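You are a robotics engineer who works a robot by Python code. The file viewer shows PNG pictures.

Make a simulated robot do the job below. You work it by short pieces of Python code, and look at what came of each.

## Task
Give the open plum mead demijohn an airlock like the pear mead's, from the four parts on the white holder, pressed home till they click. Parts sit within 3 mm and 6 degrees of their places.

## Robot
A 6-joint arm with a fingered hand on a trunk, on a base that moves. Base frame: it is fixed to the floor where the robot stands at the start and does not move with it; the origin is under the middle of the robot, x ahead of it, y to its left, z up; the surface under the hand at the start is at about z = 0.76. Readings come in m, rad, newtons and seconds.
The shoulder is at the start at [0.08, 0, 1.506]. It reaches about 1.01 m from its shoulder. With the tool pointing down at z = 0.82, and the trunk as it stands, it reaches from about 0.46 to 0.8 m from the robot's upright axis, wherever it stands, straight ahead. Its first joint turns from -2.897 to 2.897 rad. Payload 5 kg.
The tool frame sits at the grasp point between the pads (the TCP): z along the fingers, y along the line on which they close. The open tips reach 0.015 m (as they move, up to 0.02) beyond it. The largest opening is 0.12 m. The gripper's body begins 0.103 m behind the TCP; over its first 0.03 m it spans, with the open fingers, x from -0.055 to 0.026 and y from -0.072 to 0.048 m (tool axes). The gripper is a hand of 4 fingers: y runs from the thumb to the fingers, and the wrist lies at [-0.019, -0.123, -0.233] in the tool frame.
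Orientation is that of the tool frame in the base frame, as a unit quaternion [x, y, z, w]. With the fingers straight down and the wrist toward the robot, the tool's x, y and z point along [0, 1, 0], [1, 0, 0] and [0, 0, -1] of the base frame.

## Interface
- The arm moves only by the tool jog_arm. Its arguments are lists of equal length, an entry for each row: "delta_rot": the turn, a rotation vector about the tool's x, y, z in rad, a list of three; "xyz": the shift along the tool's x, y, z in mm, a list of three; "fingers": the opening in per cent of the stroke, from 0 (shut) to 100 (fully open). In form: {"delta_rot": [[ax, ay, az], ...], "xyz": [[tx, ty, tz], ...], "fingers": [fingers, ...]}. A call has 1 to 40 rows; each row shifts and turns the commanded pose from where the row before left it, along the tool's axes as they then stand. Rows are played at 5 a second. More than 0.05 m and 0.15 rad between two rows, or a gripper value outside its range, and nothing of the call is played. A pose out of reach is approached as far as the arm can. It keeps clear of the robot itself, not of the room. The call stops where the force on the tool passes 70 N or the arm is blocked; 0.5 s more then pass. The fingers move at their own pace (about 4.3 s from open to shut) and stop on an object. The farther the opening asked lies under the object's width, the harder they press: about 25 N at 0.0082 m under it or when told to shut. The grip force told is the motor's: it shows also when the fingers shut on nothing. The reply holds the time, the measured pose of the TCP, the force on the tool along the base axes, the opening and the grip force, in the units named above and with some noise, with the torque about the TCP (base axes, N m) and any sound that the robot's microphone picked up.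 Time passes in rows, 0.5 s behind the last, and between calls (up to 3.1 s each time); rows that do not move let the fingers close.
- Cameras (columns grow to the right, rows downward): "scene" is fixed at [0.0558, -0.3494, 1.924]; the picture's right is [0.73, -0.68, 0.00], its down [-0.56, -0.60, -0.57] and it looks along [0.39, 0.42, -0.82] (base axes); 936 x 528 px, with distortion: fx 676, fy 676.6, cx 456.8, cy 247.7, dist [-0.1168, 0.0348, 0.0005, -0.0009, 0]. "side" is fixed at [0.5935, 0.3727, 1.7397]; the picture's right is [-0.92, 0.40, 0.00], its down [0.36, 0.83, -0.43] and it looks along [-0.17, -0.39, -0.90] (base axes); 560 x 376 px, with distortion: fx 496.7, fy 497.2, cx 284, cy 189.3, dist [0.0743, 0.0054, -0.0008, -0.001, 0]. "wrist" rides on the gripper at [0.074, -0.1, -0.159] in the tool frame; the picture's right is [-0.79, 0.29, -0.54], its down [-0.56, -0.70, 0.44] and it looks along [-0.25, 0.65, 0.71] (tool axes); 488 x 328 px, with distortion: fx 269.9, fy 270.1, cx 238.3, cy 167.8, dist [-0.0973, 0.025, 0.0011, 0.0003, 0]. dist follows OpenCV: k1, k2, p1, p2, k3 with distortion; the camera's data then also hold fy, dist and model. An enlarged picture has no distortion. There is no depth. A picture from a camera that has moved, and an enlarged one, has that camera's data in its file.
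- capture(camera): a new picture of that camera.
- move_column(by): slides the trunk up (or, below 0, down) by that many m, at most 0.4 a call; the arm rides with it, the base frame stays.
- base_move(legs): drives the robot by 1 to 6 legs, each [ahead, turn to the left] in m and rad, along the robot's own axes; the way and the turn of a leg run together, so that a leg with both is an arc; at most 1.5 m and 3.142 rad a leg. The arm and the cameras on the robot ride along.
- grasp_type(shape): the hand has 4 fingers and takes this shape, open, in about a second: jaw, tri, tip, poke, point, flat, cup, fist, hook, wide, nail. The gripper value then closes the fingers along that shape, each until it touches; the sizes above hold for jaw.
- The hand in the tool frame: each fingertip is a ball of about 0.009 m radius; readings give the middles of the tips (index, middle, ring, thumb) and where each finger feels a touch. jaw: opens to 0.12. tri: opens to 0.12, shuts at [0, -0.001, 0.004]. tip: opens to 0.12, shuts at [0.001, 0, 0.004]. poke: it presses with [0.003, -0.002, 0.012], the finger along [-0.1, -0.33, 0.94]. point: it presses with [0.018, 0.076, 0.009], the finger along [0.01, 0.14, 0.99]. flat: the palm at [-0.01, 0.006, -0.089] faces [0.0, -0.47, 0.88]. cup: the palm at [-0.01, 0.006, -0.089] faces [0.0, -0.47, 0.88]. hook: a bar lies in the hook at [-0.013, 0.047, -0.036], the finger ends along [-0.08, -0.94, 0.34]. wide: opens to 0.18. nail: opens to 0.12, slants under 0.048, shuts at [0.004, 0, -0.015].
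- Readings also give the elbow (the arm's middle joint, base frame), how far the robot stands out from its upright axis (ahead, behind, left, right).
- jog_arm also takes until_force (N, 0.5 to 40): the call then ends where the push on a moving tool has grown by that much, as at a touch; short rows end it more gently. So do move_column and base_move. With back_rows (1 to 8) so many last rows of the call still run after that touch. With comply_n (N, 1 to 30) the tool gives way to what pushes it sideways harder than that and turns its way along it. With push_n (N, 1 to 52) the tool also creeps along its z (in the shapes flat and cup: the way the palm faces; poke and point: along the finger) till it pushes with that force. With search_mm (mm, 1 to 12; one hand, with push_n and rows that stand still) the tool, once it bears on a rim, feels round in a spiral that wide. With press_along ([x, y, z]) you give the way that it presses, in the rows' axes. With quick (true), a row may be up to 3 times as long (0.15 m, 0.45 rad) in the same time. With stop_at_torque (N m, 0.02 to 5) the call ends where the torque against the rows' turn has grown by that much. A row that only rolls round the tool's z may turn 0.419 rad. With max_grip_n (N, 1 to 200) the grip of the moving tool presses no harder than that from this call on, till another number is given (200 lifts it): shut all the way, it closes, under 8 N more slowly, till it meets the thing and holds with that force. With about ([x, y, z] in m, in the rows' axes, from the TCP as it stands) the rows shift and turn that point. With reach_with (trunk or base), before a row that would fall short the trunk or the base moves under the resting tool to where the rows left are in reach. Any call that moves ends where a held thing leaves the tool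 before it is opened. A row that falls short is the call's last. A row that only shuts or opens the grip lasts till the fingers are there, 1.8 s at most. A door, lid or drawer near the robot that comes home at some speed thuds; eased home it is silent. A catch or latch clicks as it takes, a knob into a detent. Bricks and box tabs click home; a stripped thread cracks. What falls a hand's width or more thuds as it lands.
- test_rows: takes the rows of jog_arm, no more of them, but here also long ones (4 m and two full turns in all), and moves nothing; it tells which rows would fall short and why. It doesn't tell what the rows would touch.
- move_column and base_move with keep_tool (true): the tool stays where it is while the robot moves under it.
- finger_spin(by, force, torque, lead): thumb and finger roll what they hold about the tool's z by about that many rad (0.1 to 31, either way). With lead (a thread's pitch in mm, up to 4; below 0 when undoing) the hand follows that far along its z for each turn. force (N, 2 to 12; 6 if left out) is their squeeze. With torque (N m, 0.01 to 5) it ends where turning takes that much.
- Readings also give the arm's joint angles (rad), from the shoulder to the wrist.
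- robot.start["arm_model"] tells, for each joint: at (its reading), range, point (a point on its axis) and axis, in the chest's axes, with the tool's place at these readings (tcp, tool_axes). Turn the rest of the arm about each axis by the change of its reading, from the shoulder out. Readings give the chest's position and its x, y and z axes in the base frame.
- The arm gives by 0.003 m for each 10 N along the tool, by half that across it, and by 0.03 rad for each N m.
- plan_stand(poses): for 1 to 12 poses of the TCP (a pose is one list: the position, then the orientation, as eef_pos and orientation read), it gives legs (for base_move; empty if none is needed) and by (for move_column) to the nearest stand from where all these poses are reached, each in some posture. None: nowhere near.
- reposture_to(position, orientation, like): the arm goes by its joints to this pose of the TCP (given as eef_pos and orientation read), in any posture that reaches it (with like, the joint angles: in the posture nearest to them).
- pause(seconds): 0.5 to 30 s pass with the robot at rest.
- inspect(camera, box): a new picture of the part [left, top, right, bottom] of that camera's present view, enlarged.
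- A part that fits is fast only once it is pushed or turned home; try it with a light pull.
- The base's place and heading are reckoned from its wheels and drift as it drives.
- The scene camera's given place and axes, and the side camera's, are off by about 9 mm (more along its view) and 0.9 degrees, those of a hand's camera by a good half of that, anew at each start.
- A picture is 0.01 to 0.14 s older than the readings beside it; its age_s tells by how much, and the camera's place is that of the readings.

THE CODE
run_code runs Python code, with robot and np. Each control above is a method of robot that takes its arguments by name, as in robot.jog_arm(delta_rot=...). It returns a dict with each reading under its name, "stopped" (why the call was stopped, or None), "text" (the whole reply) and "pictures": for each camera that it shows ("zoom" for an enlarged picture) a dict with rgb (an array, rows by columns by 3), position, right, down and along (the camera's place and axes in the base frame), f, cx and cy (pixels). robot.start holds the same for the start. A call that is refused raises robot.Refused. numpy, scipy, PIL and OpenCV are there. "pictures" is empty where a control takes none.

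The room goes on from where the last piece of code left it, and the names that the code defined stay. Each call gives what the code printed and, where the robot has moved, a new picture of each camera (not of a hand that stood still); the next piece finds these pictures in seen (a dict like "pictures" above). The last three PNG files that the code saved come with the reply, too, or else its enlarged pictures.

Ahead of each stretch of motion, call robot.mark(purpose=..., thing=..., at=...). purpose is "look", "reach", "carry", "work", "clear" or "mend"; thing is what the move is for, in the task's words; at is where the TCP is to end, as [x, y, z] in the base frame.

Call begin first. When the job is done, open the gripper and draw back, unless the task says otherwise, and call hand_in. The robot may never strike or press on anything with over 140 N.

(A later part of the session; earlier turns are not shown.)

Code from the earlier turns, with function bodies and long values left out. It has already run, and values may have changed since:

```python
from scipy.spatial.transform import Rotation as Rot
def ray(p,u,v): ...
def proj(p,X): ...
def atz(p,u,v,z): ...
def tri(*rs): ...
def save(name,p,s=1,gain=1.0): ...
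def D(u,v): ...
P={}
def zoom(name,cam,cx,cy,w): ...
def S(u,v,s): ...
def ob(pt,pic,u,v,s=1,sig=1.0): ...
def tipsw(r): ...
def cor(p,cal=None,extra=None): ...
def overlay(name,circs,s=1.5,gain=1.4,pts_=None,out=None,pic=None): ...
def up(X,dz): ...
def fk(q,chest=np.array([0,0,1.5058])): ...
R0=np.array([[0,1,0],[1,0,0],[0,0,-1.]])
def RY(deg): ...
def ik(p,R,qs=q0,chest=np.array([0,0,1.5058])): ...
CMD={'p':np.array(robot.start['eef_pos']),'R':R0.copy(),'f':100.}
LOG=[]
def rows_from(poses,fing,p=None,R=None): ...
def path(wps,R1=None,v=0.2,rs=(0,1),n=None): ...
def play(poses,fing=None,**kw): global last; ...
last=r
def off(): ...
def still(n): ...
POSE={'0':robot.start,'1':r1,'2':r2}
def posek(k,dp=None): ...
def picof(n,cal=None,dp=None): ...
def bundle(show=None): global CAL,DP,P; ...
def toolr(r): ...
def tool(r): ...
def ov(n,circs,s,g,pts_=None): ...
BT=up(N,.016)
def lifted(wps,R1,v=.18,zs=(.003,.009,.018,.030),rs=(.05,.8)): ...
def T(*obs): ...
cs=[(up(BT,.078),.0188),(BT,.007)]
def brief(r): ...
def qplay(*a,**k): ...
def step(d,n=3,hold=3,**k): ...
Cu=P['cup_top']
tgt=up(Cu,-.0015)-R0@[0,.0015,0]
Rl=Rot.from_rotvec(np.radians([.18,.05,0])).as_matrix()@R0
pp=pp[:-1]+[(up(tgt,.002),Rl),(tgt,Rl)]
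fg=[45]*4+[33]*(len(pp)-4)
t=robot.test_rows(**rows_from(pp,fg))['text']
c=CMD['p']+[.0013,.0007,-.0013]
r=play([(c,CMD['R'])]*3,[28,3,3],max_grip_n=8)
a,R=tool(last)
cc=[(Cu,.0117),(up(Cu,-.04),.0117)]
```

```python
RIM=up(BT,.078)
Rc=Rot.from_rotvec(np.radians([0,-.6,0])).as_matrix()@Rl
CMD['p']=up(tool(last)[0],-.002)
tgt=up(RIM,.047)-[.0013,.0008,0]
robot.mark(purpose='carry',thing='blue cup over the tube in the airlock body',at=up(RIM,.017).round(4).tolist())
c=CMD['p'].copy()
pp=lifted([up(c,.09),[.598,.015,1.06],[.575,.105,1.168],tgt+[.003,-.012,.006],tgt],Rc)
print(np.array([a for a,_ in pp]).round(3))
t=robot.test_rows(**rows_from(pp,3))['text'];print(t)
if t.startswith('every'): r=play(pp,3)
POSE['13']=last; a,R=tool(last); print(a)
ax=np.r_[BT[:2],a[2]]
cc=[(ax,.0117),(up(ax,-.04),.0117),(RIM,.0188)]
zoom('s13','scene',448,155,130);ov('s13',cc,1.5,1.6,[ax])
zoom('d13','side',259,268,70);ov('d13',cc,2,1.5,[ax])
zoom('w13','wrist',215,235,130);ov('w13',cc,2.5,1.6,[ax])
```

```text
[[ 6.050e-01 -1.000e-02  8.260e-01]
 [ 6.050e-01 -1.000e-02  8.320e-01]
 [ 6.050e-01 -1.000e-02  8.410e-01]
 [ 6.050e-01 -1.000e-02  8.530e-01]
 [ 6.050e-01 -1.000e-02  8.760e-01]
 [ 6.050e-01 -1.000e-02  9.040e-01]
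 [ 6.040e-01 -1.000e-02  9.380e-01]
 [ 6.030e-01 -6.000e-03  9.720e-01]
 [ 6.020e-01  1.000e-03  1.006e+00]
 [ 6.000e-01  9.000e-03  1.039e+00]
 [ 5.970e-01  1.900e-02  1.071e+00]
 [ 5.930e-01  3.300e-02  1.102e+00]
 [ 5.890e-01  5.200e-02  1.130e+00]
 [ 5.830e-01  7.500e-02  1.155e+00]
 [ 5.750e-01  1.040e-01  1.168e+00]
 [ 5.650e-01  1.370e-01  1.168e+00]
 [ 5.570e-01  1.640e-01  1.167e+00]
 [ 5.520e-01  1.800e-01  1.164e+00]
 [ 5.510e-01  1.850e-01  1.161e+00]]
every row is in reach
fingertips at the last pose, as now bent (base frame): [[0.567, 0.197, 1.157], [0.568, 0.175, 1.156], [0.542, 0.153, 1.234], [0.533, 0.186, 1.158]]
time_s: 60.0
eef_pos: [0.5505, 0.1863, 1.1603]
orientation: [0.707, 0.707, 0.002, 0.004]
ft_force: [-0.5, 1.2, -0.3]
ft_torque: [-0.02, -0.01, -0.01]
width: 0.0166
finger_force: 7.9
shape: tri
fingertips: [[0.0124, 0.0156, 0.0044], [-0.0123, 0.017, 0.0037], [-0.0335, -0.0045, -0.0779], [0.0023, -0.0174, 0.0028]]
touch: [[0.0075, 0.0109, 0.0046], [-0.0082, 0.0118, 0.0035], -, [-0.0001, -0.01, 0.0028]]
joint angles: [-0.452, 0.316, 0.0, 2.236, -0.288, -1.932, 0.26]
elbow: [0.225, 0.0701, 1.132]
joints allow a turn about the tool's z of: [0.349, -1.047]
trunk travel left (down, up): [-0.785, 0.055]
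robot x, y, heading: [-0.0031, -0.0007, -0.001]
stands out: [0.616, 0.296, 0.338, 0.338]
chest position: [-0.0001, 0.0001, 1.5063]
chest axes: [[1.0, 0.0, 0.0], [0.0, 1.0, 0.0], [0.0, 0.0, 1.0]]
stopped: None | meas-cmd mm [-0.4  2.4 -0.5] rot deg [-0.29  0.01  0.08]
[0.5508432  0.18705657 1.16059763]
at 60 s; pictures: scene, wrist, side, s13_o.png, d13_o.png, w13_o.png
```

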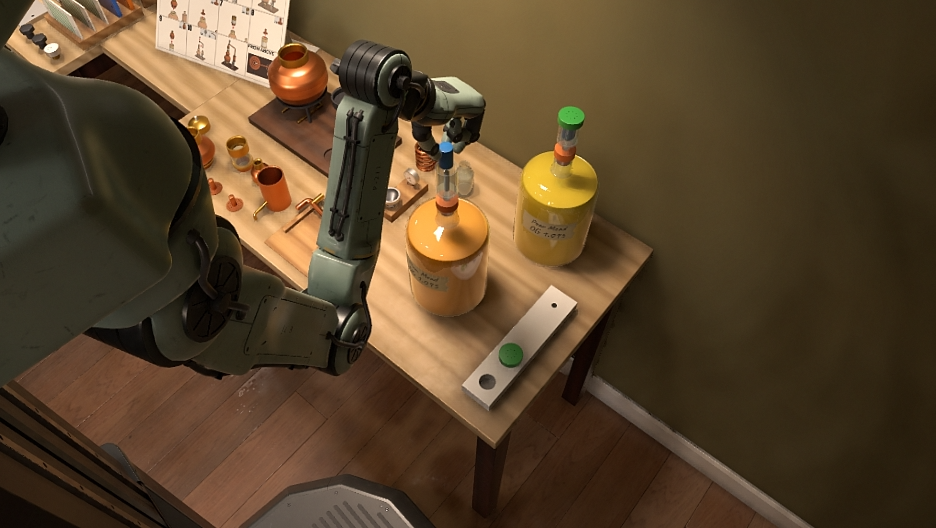

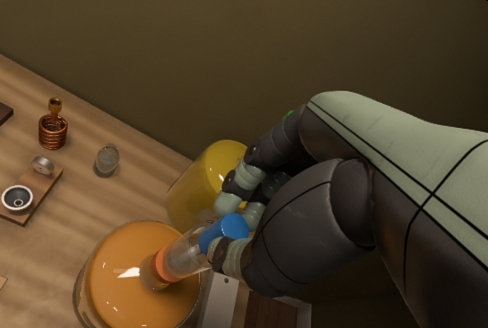

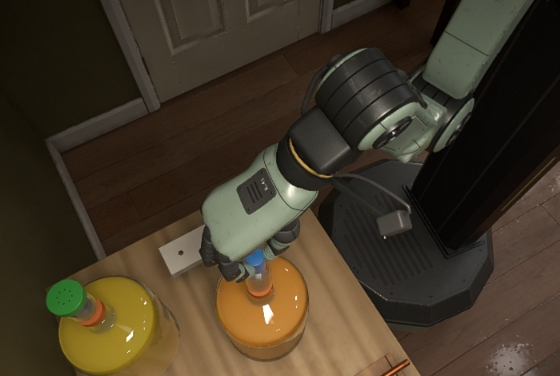

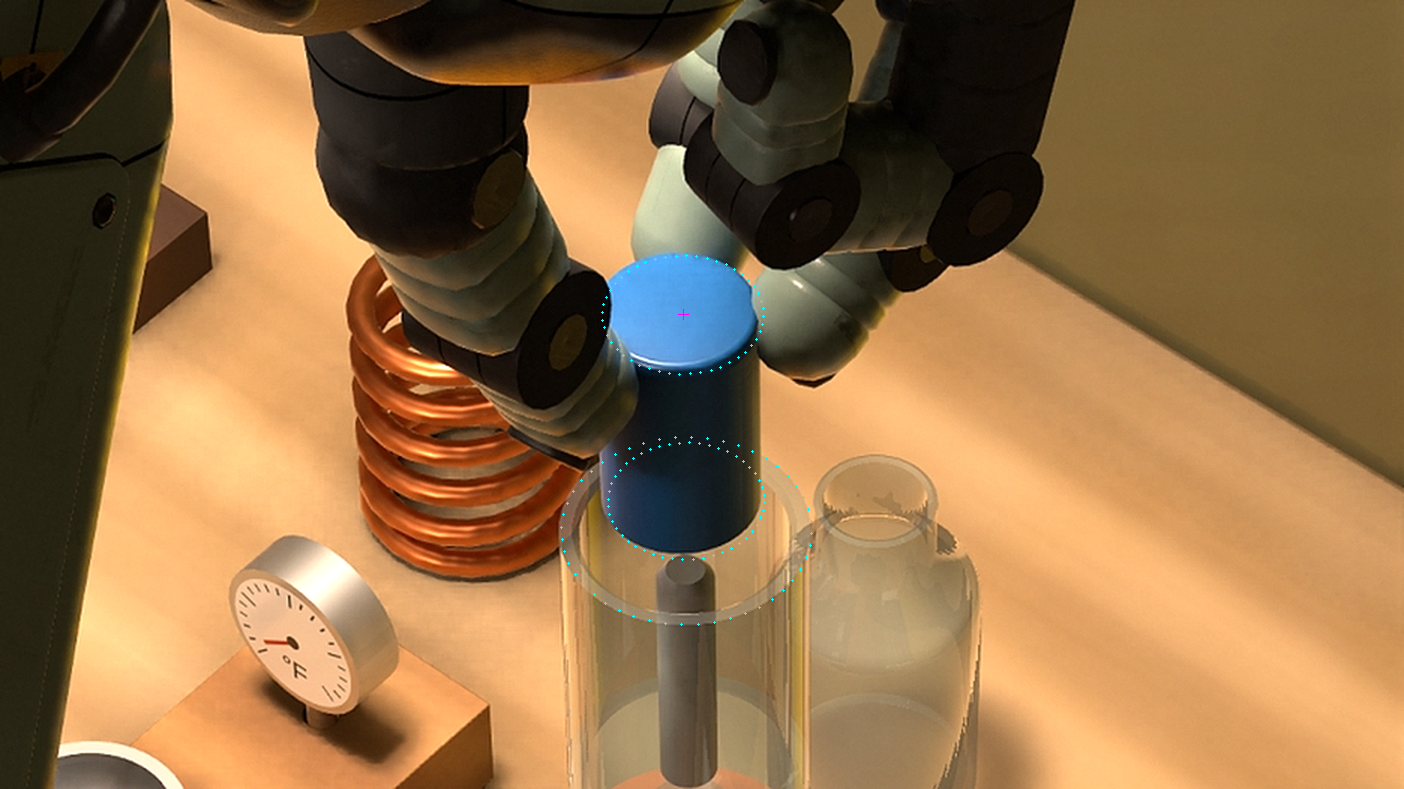

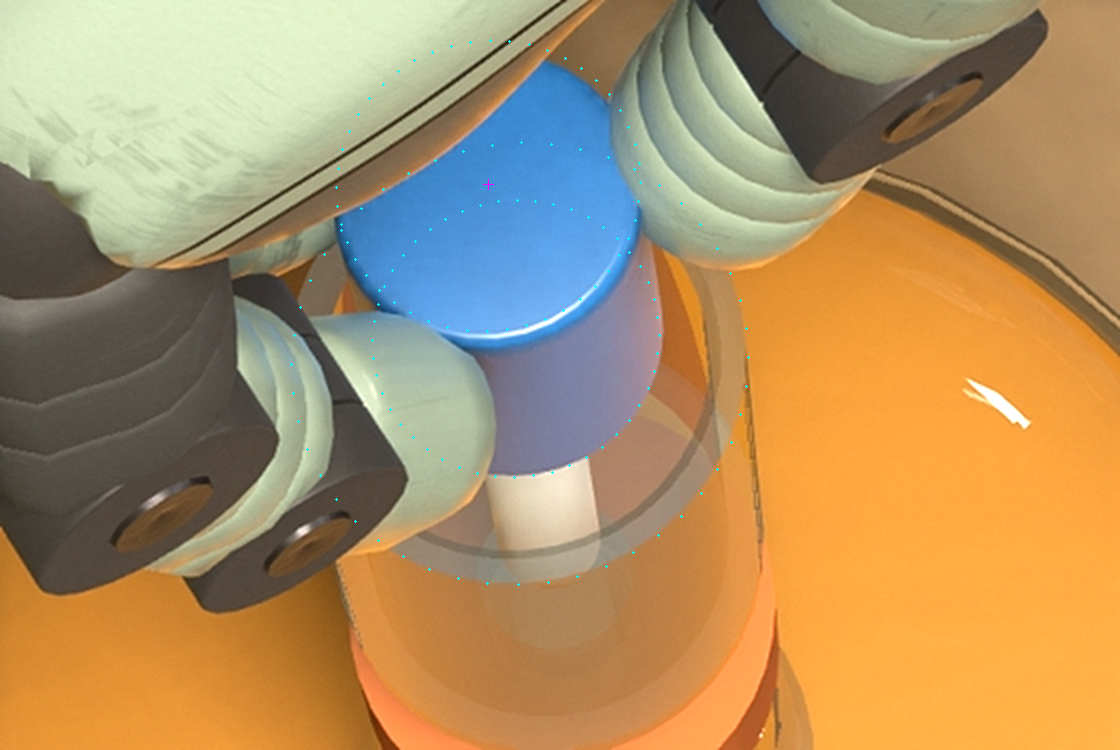

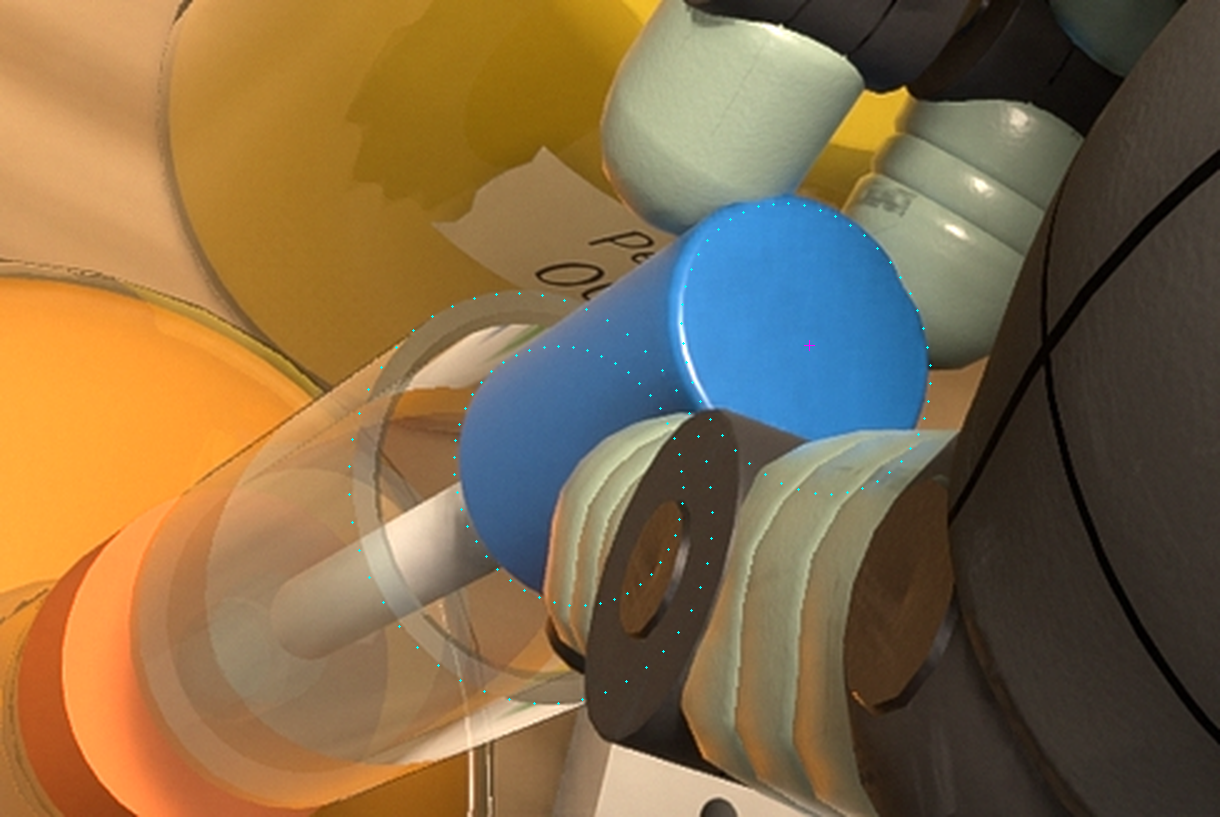

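```python
CMD['p']=tool(last)[0]; c=CMD['p'].copy(); d=np.array([.0002,-.0006,0])
tgt=np.r_[(c+d)[:2],RIM[2]+.0155]
r=qplay(path([c+d+[0,0,-.007],tgt],v=.02),3,until_force=2)
POSE['14']=last; a,R=tool(last); ax=np.r_[BT[:2],a[2]]
cc=[(ax,.0117),(up(ax,-.04),.0117),(RIM,.0188)]
zoom('s14','scene',448,170,130);ov('s14',cc,1.5,1.6,[ax])
zoom('w14','wrist',215,235,130);ov('w14',cc,2,1.6,[ax])
print(r.get('touch'))
```

```text
62.5 pos [0.552  0.1871 1.1302] F [0.1, 0.1, -1.0] mean None T [0.0, 0.02, 0.0] w 0.0153 heard None stop None
[[0.0067, 0.0111, 0.0036], [-0.0083, 0.0112, 0.0028], None, [-0.0005, -0.0098, 0.0028]]
at 63 s; pictures: scene, wrist, side, s14_o.png, w14_o.png
```

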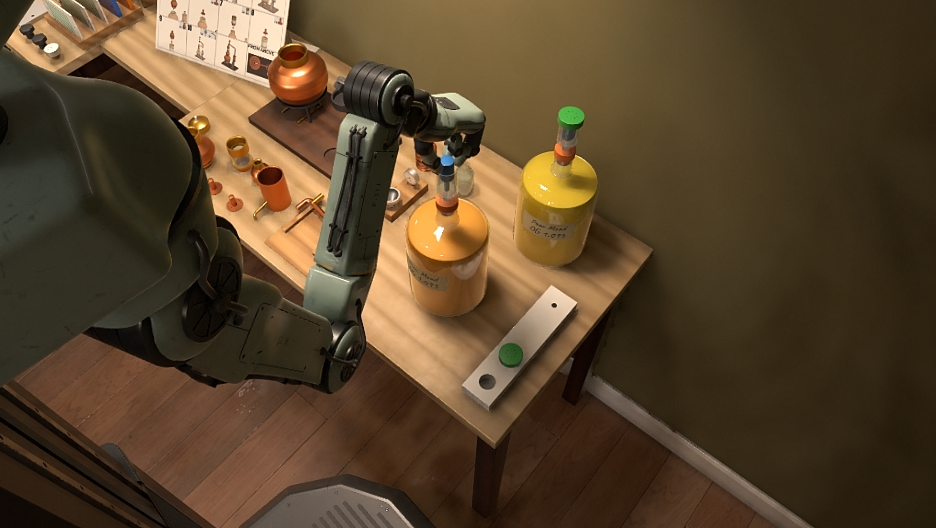

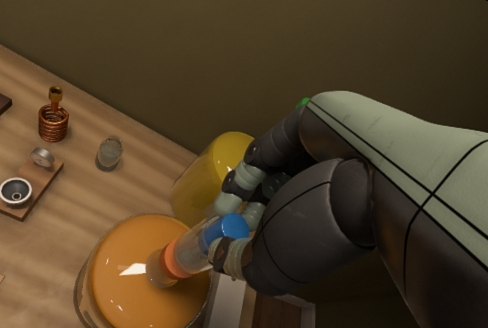

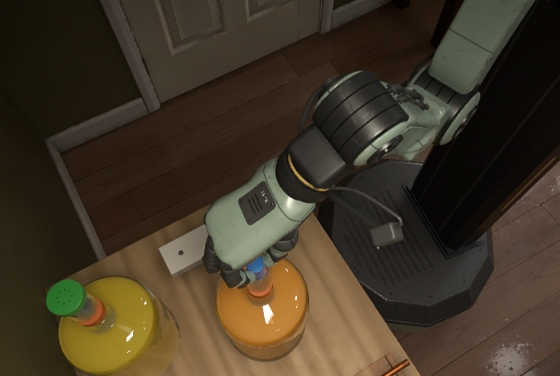

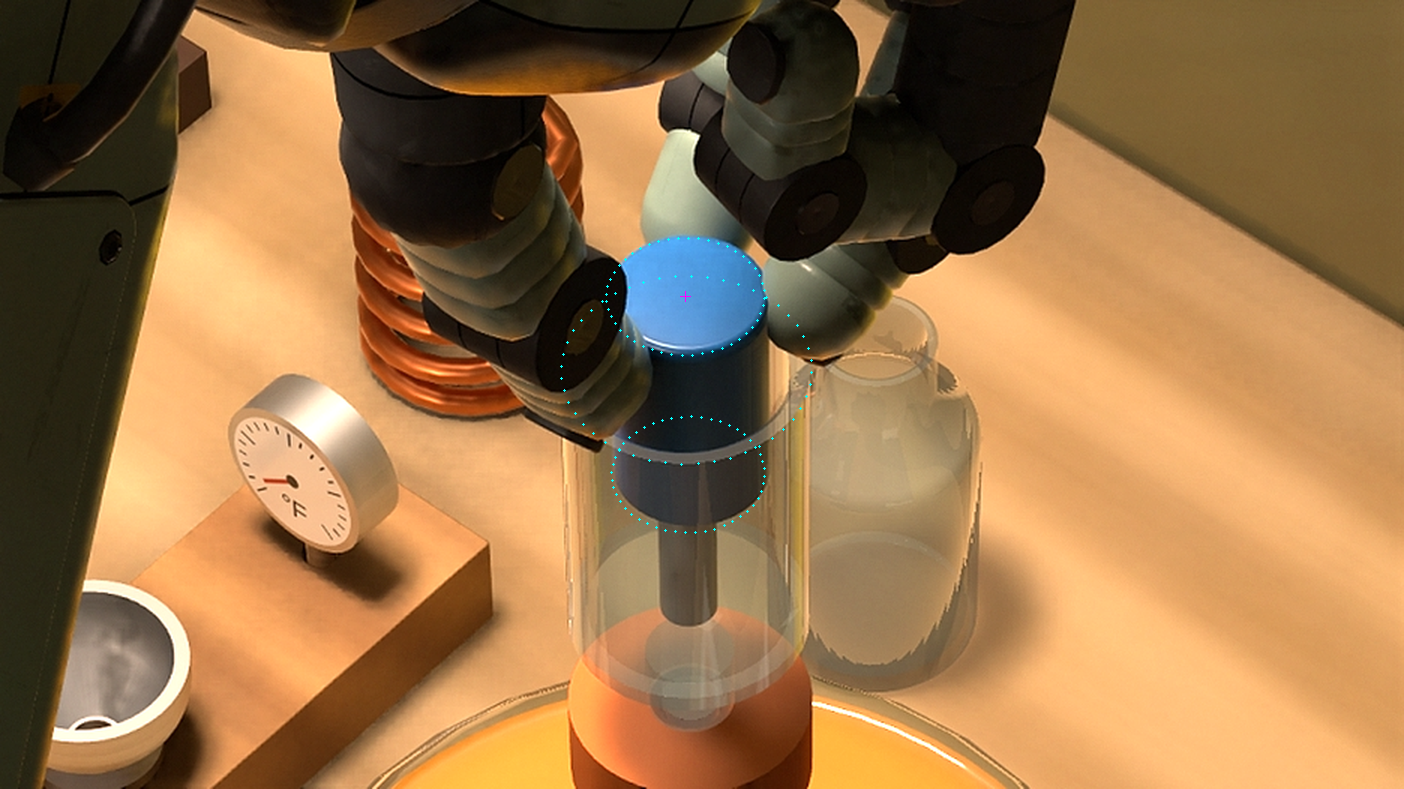

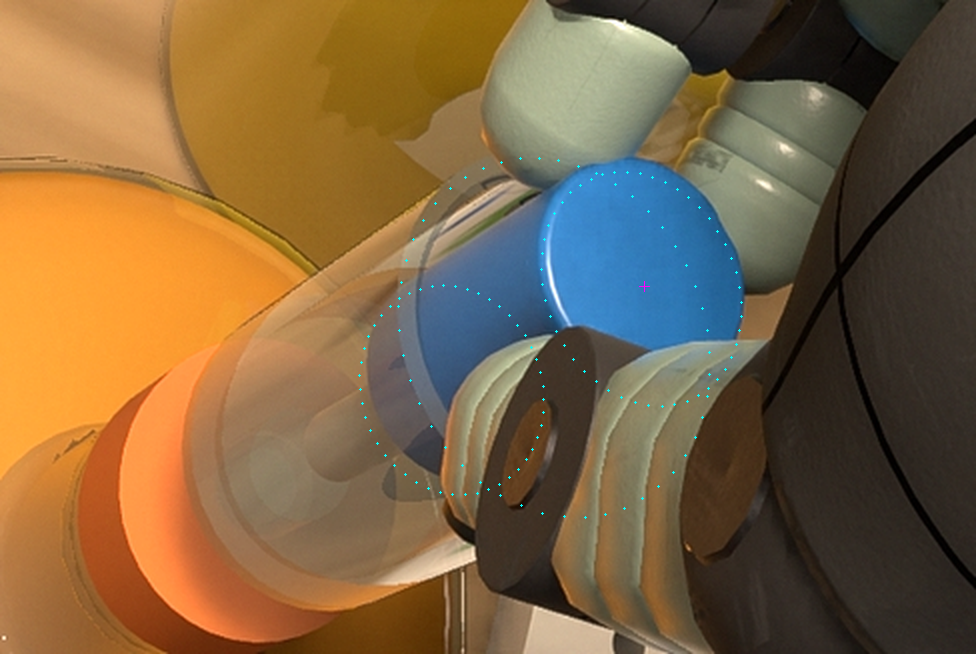

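```python
robot.mark(purpose='clear',thing='blue cup',at=tool(last)[0].round(4).tolist())
r=qplay(still(1),24)
ct=up(RIM,-.0055)
cc=[(ct,.0117),(up(ct,-.039),.0117),(RIM,.0188)]
POSE['15']=last
zoom('s15','scene',448,170,130);ov('s15',cc,1.5,1.6,[ct])
zoom('w15','wrist',215,235,130);ov('w15',cc,2,1.6,[ct])
m=P['m_cap'];mc=np.r_[m[:2],ct[2]]
zoom('s_m2','scene',568,135,100);ov('s_m2',[(up(mc,-.039),.0117),(np.r_[m[:2],BT[2]],.0195)],1.5,1.8)
```

```text
64.0 pos [0.5515 0.1868 1.1295] F [-1.1, 0.1, -0.8] mean [-0.02, 0.17, 0.03] T [-0.02, 0.0, 0.0] w 0.0272 heard None stop None
at 64 s; pictures: scene, wrist, side, s15_o.png, w15_o.png, s_m2_o.png
```

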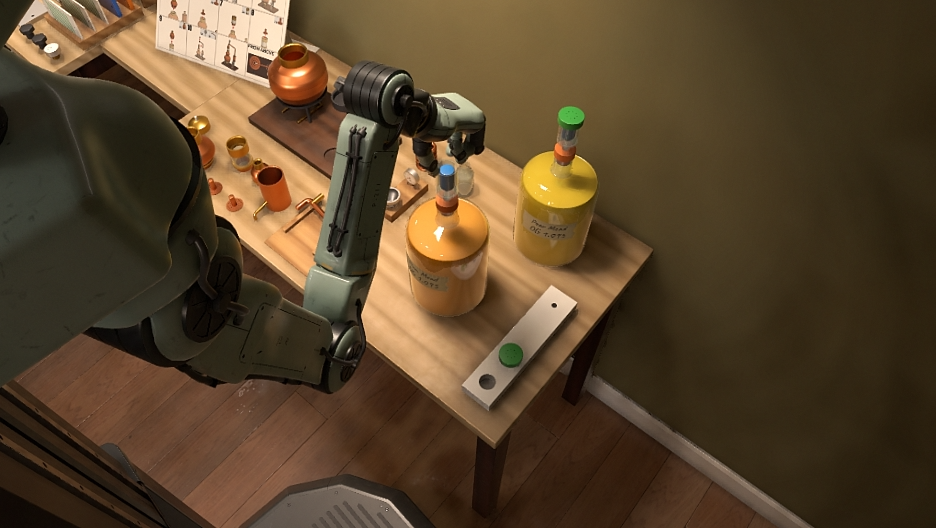

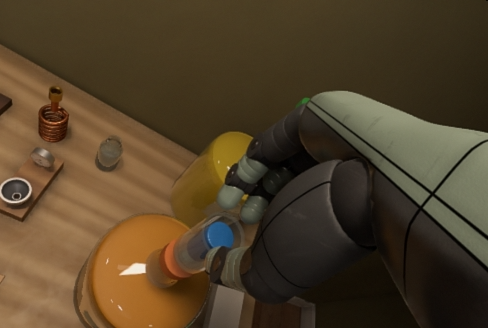

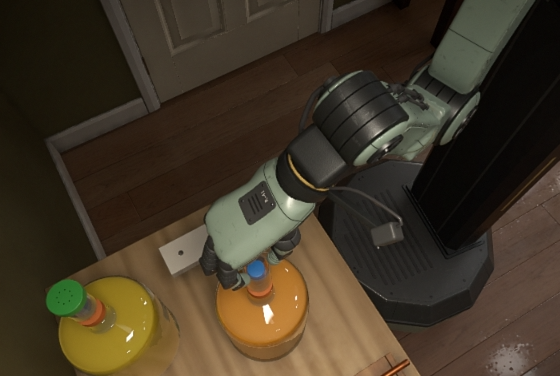

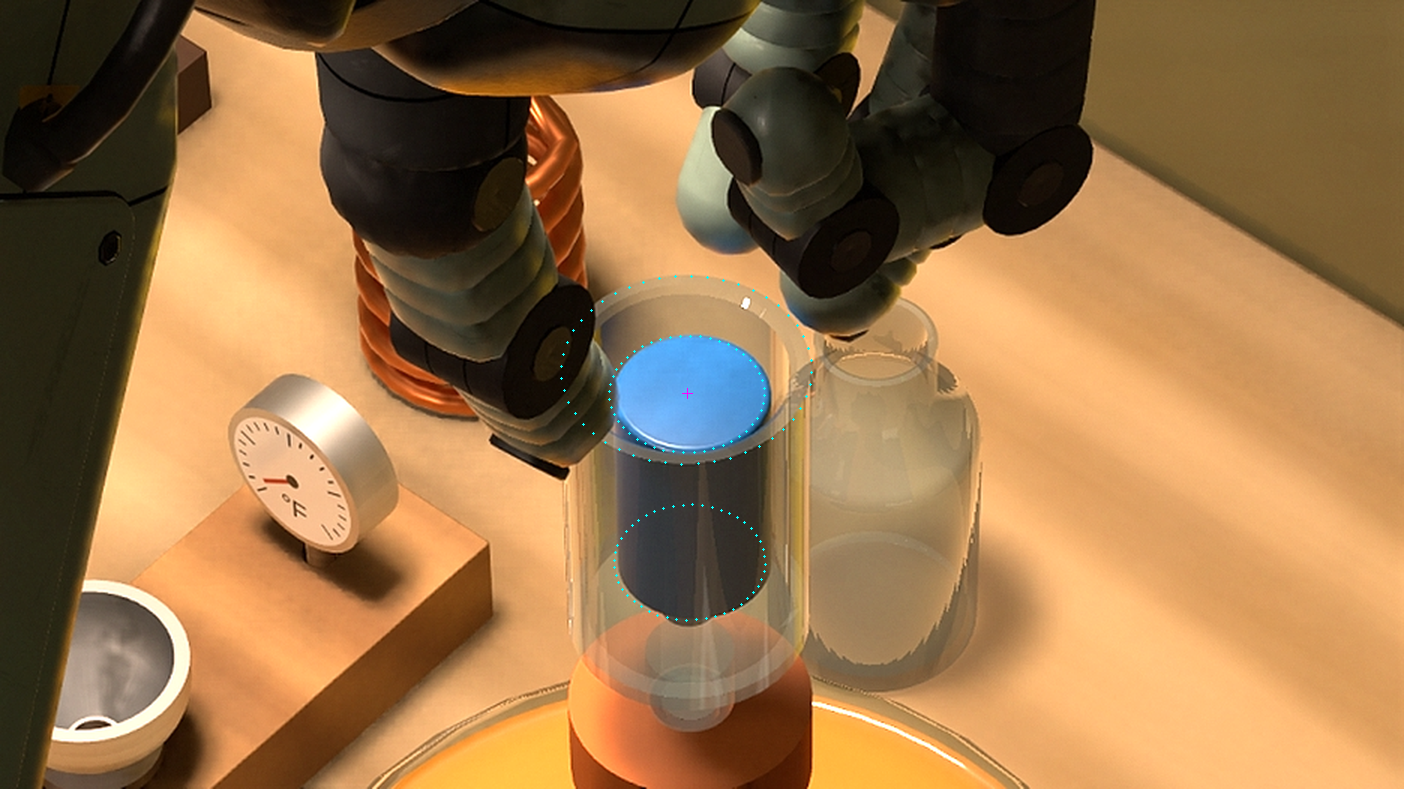

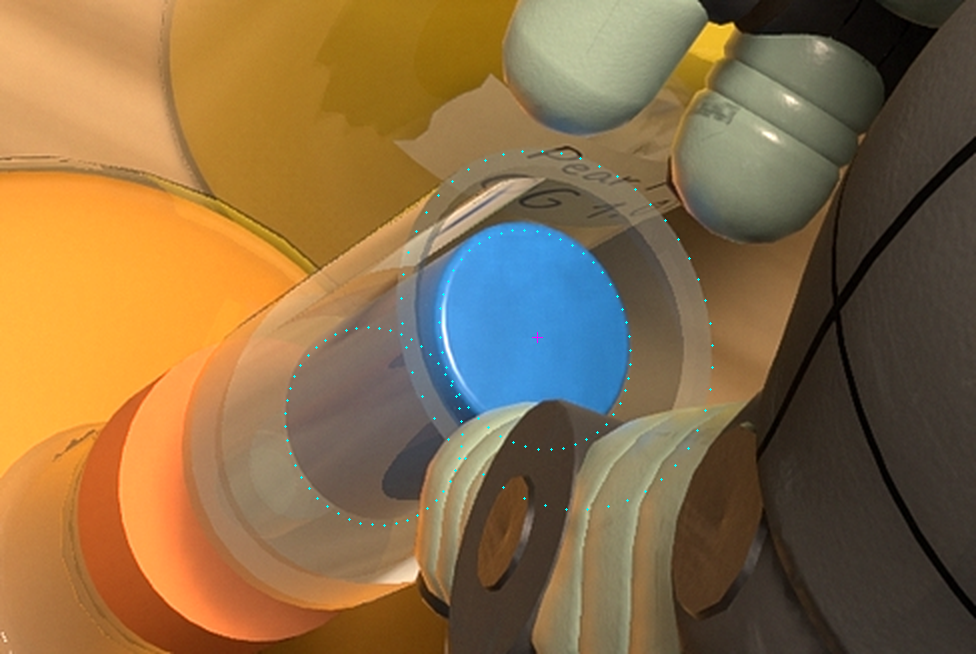

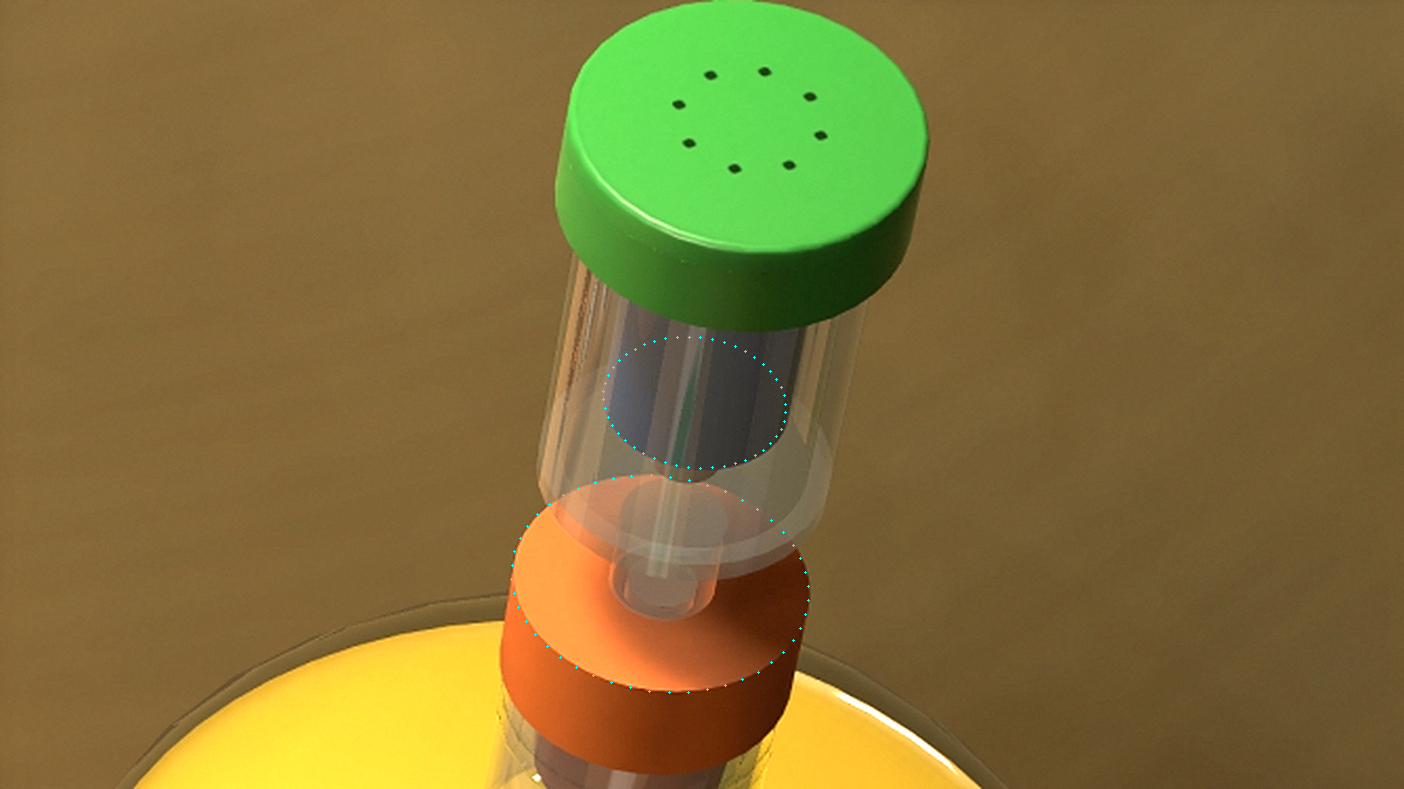

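```python
robot.mark(purpose='reach',thing='top of the blue cup, to press it',at=up(ct,.012).round(4).tolist())
CMD['p']=tool(last)[0]
tgt=up(ct,.035)-R0@[.003,-.001,0]
r=qplay(path([tgt],Rl,n=3),24)
r=robot.grasp_type(shape='poke'); last=r; LOG.append(r); print(r['text'])
POSE['16']=last; print(tipsw(r)-ct)
zoom('s16','scene',448,160,130);ov('s16',cc,1.5,1.6,[ct]+list(tipsw(r)))
zoom('w16','wrist',225,225,150);ov('w16',cc,2,1.6,[ct]+list(tipsw(r)))
zoom('d16','side',259,268,70);ov('d16',cc,2,1.5,[ct,tipsw(r)[0]])
```

```text
65.1 pos [0.5525 0.1827 1.1436] F [0.4, 0.6, 0.6] mean None T [-0.01, -0.03, -0.03] w 0.0272 heard None stop None
time_s: 66.7
eef_pos: [0.5527, 0.1824, 1.1433]
orientation: [0.706, 0.708, -0.001, -0.001]
ft_force: [0.7, 0.4, 0.3]
ft_torque: [-0.04, -0.01, -0.05]
width: 0.0
finger_force: 0.0
shape: poke
fingertips: [[0.0028, 0.0074, 0.0049], [-0.012, -0.0042, -0.0534], [-0.0336, -0.0082, -0.0611], [0.0124, -0.0004, -0.0463]]
joint angles: [-0.435, 0.288, 0.0, 2.215, -0.269, -1.894, 0.265]
elbow: [0.2166, 0.0615, 1.1272]
trunk travel left (down, up): [-0.785, 0.055]
robot x, y, heading: [-0.0031, -0.0007, -0.001]
stands out: [0.606, 0.296, 0.338, 0.338]
chest position: [-0.0002, 0.0002, 1.5063]
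chest axes: [[1.0, 0.0, 0.0001], [0.0, 1.0, 0.0], [-0.0001, 0.0, 1.0]]
[[ 0.00748204 -0.00029112  0.0300662 ]
 [-0.00393074 -0.01509502  0.08840215]
 [-0.00784454 -0.03670316  0.09612359]
 [-0.00022425  0.0093128   0.08127965]]
at 67 s; pictures: scene, wrist, side, s16_o.png, w16_o.png, d16_o.png
```

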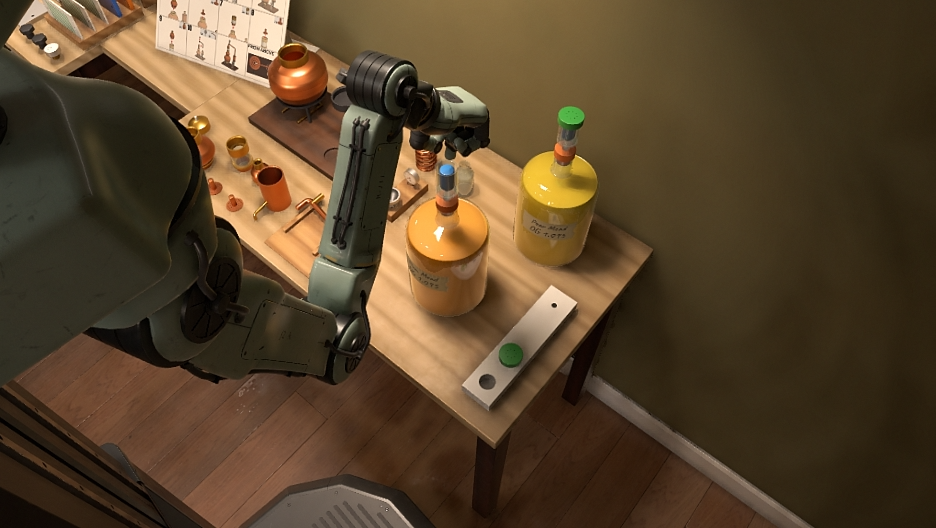

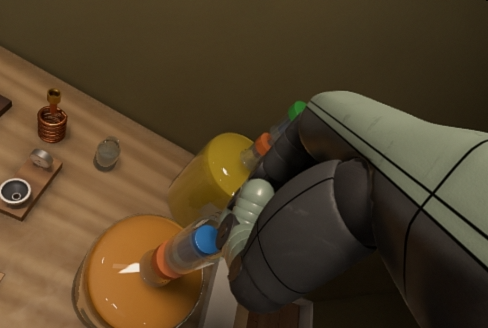

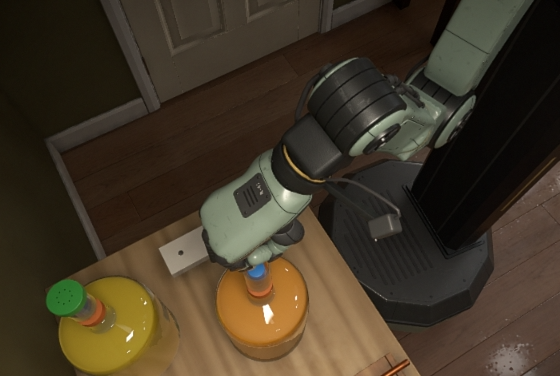

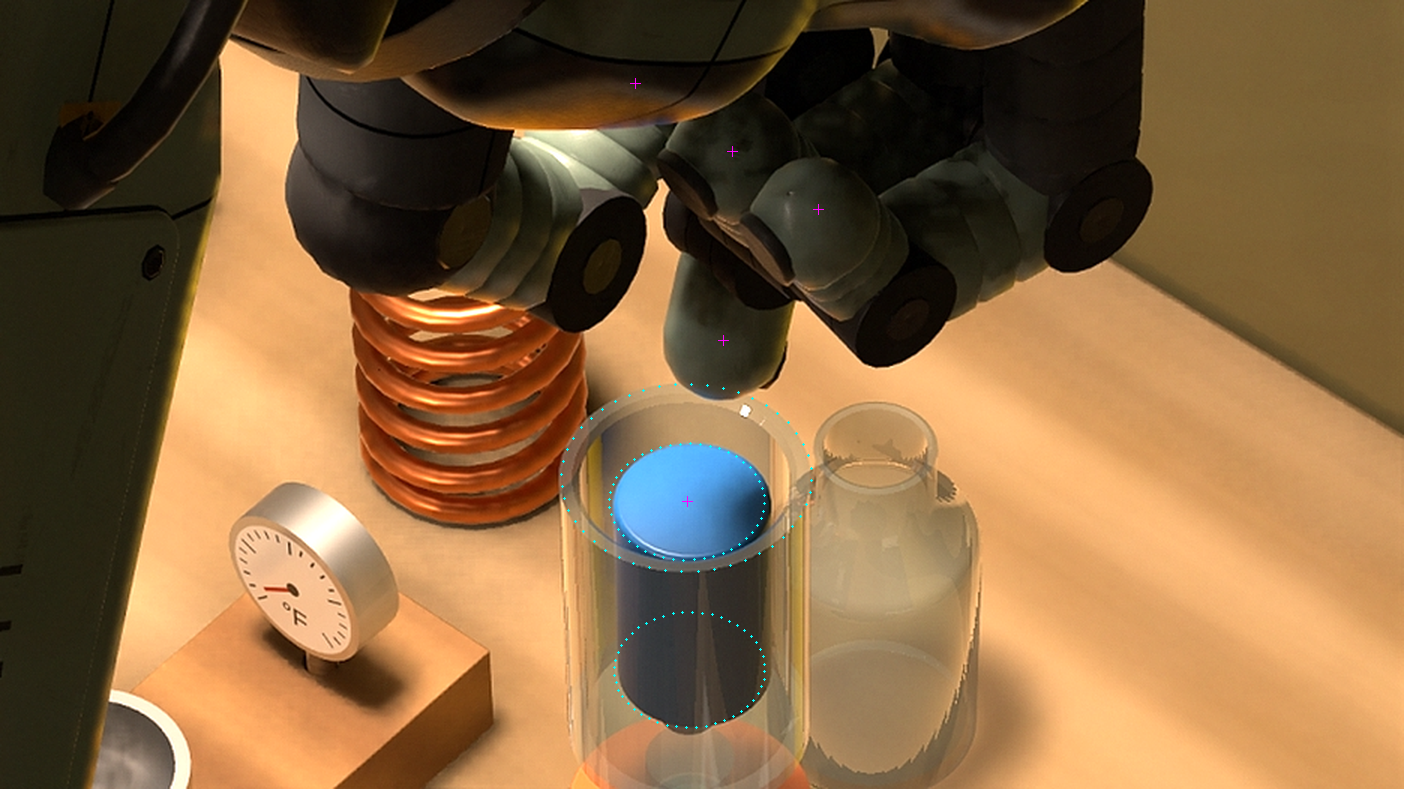

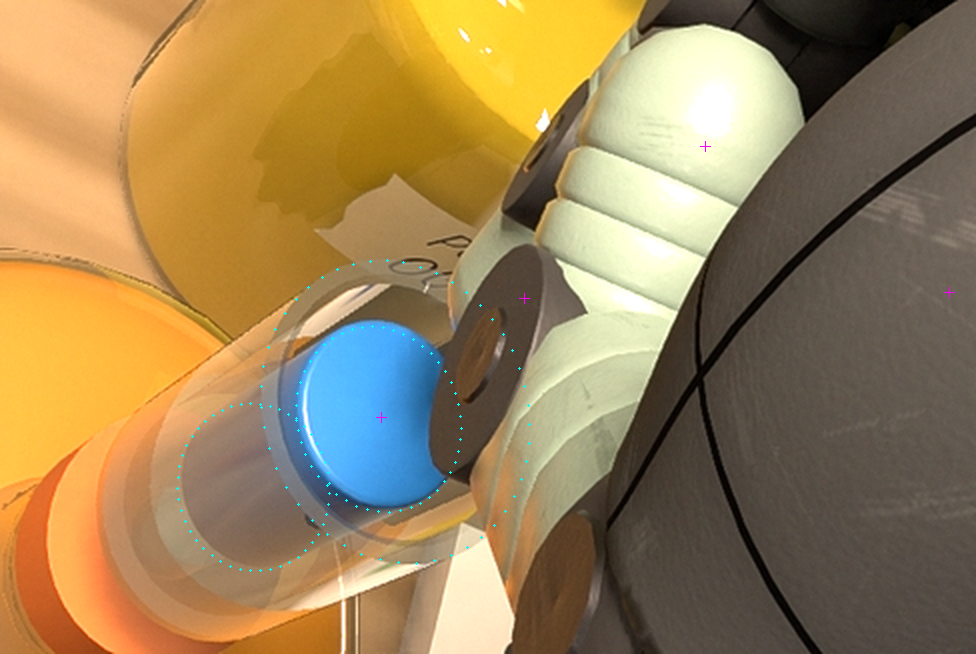

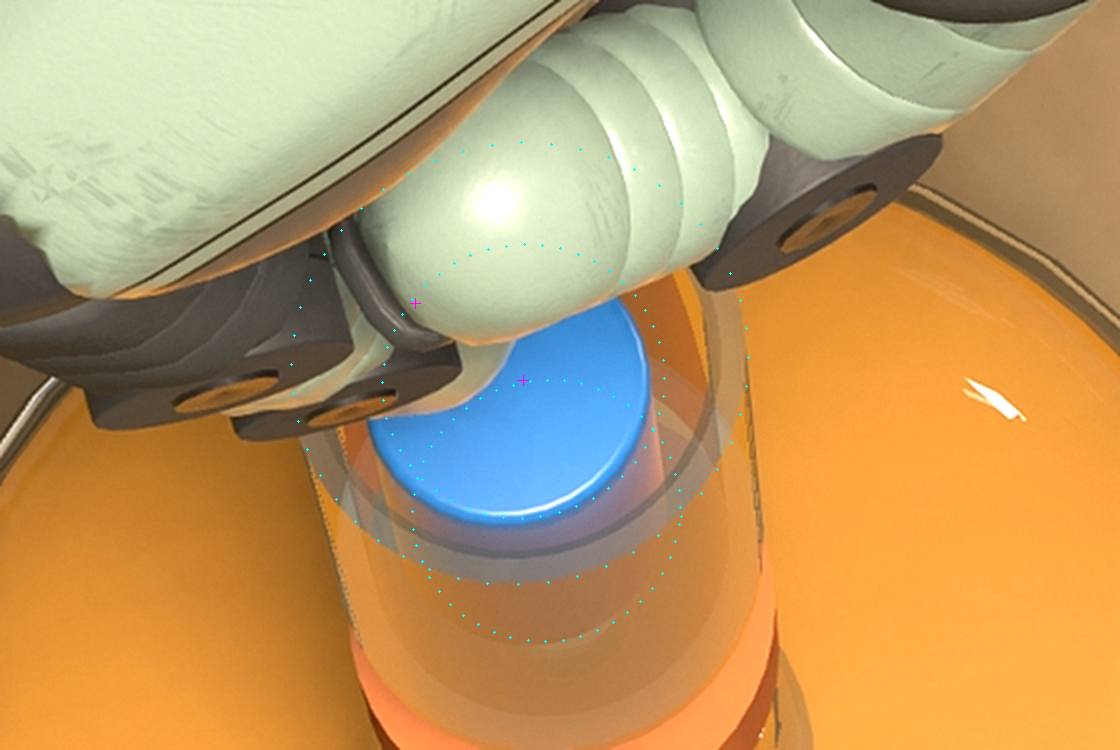

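```python
CMD['f']=100; CMD['p']=tool(last)[0]; c=CMD['p'].copy(); d=np.array([-.0072,.0002,0])
r=qplay(path([c+d+[0,0,-.010],c+d+[0,0,-.0225]],v=.02)+[(c+d+[0,0,-.0225],CMD['R'])]*2,100,until_force=4,max_grip_n=25)
print(r.get('touch'),r['fingertips'][0],(tipsw(r)[0]-ct)*1e3)
POSE['17']=last
zoom('s17','scene',448,165,130);ov('s17',cc,1.5,1.6,[ct,up(ct,.008),tipsw(r)[0]])
zoom('w17','wrist',225,225,150);ov('w17',cc,2,1.6,[ct,tipsw(r)[0]])
```

```text
69.2 pos [0.5456 0.1812 1.1224] F [-0.5, -0.9, -0.2] mean [0.04, 0.15, 0.64] T [-0.01, -0.01, 0.0] w 0.0 heard None stop None
None [0.0036, 0.0004, 0.004] [-6.52758923 -0.69291011  9.79292871]
at 69 s; pictures: scene, wrist, side, s17_o.png, w17_o.png
```

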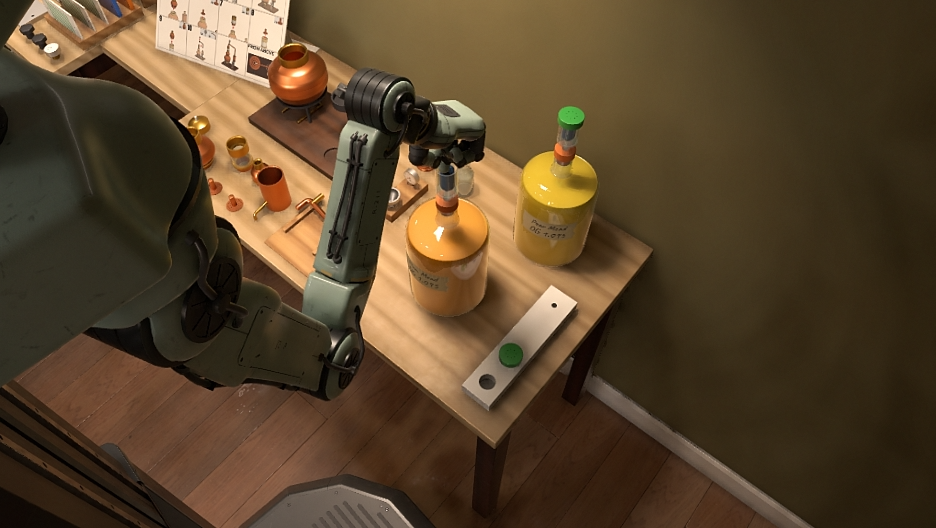

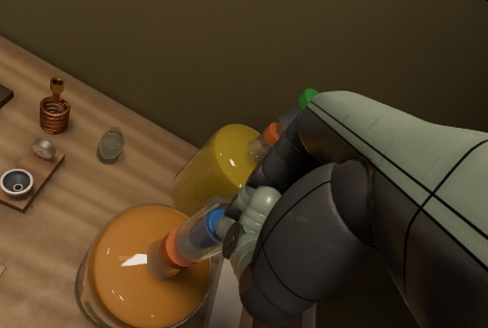

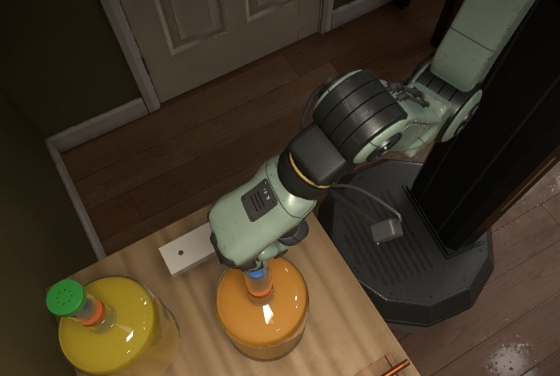

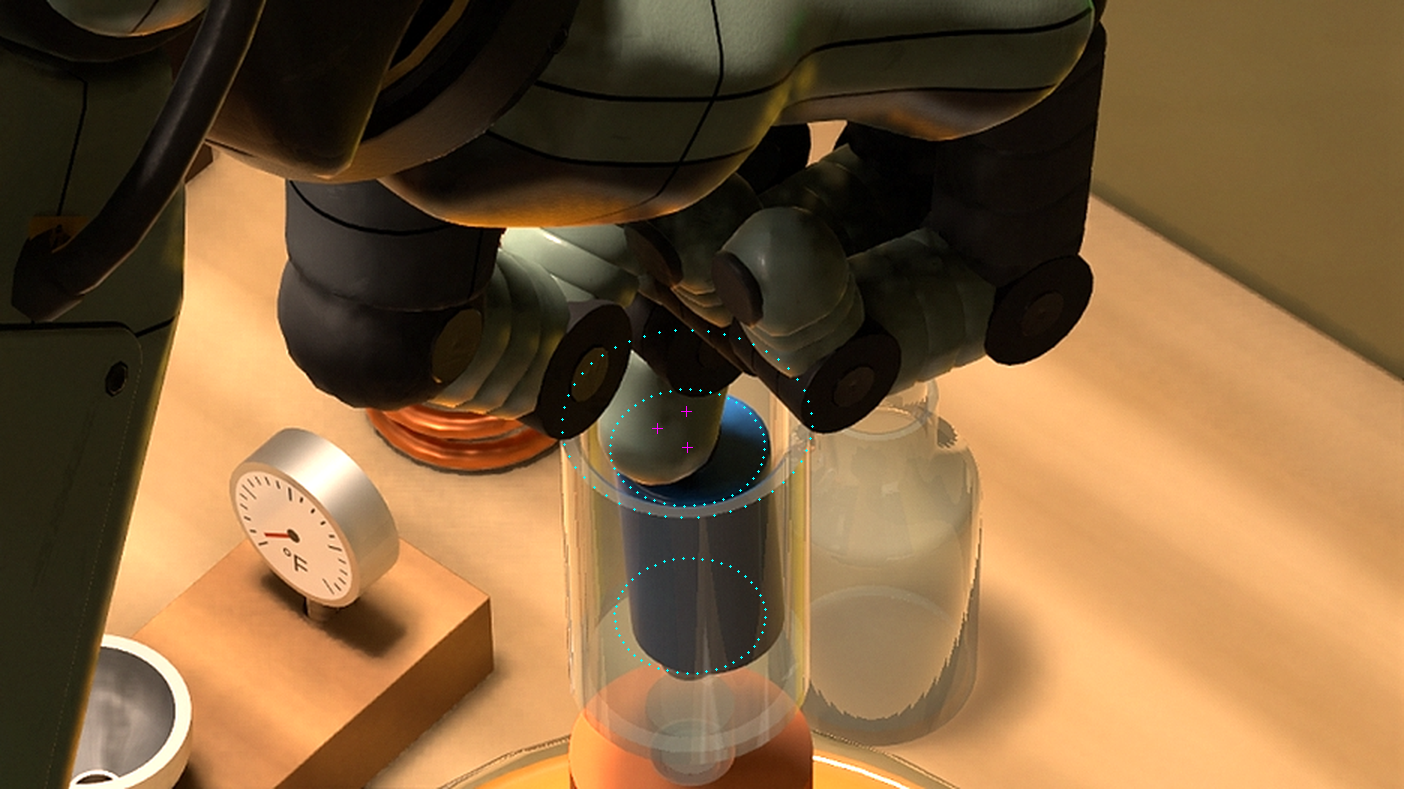

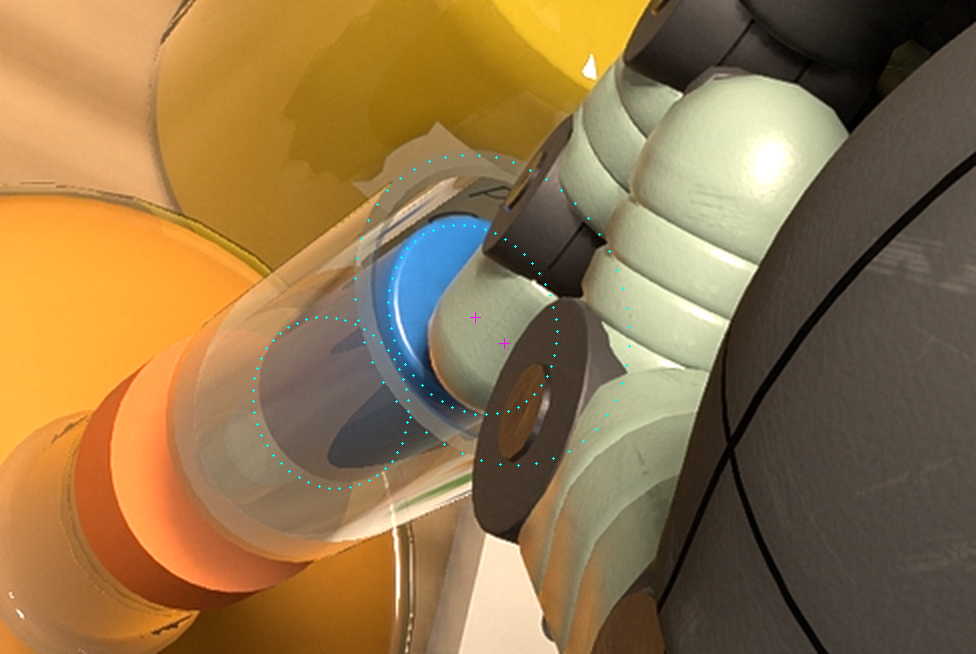

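```python
robot.mark(purpose='mend',thing='fingertip to the middle of the blue cup',at=(tool(last)[0]+[.0068,.001,.002]).round(4).tolist())
c=CMD['p'].copy()
r=qplay([(c+[.0005,.0002,.002],CMD['R']),(c+[.004,.0008,.0032],CMD['R']),(c+[.0068,.0011,.0028],CMD['R'])],100)
print(r.get('touch'),r['fingertips'][0],(tipsw(r)[0]-ct)*1e3)
POSE['18']=last
zoom('s18','scene',448,165,130);ov('s18',cc,1.5,1.6,[ct,up(ct,.012),tipsw(r)[0]])
zoom('w18','wrist',225,225,150);ov('w18',cc,2,1.6,[ct,tipsw(r)[0]])
```

```text
70.5 pos [0.5529 0.1813 1.1241] F [-0.5, 0.1, -0.9] mean None T [0.03, 0.0, 0.01] w 0.0 heard None stop None
None [0.0036, 0.0004, 0.004] [ 0.71065783 -0.59565085 11.55000259]
at 70 s; pictures: scene, wrist, side, s18_o.png, w18_o.png
```

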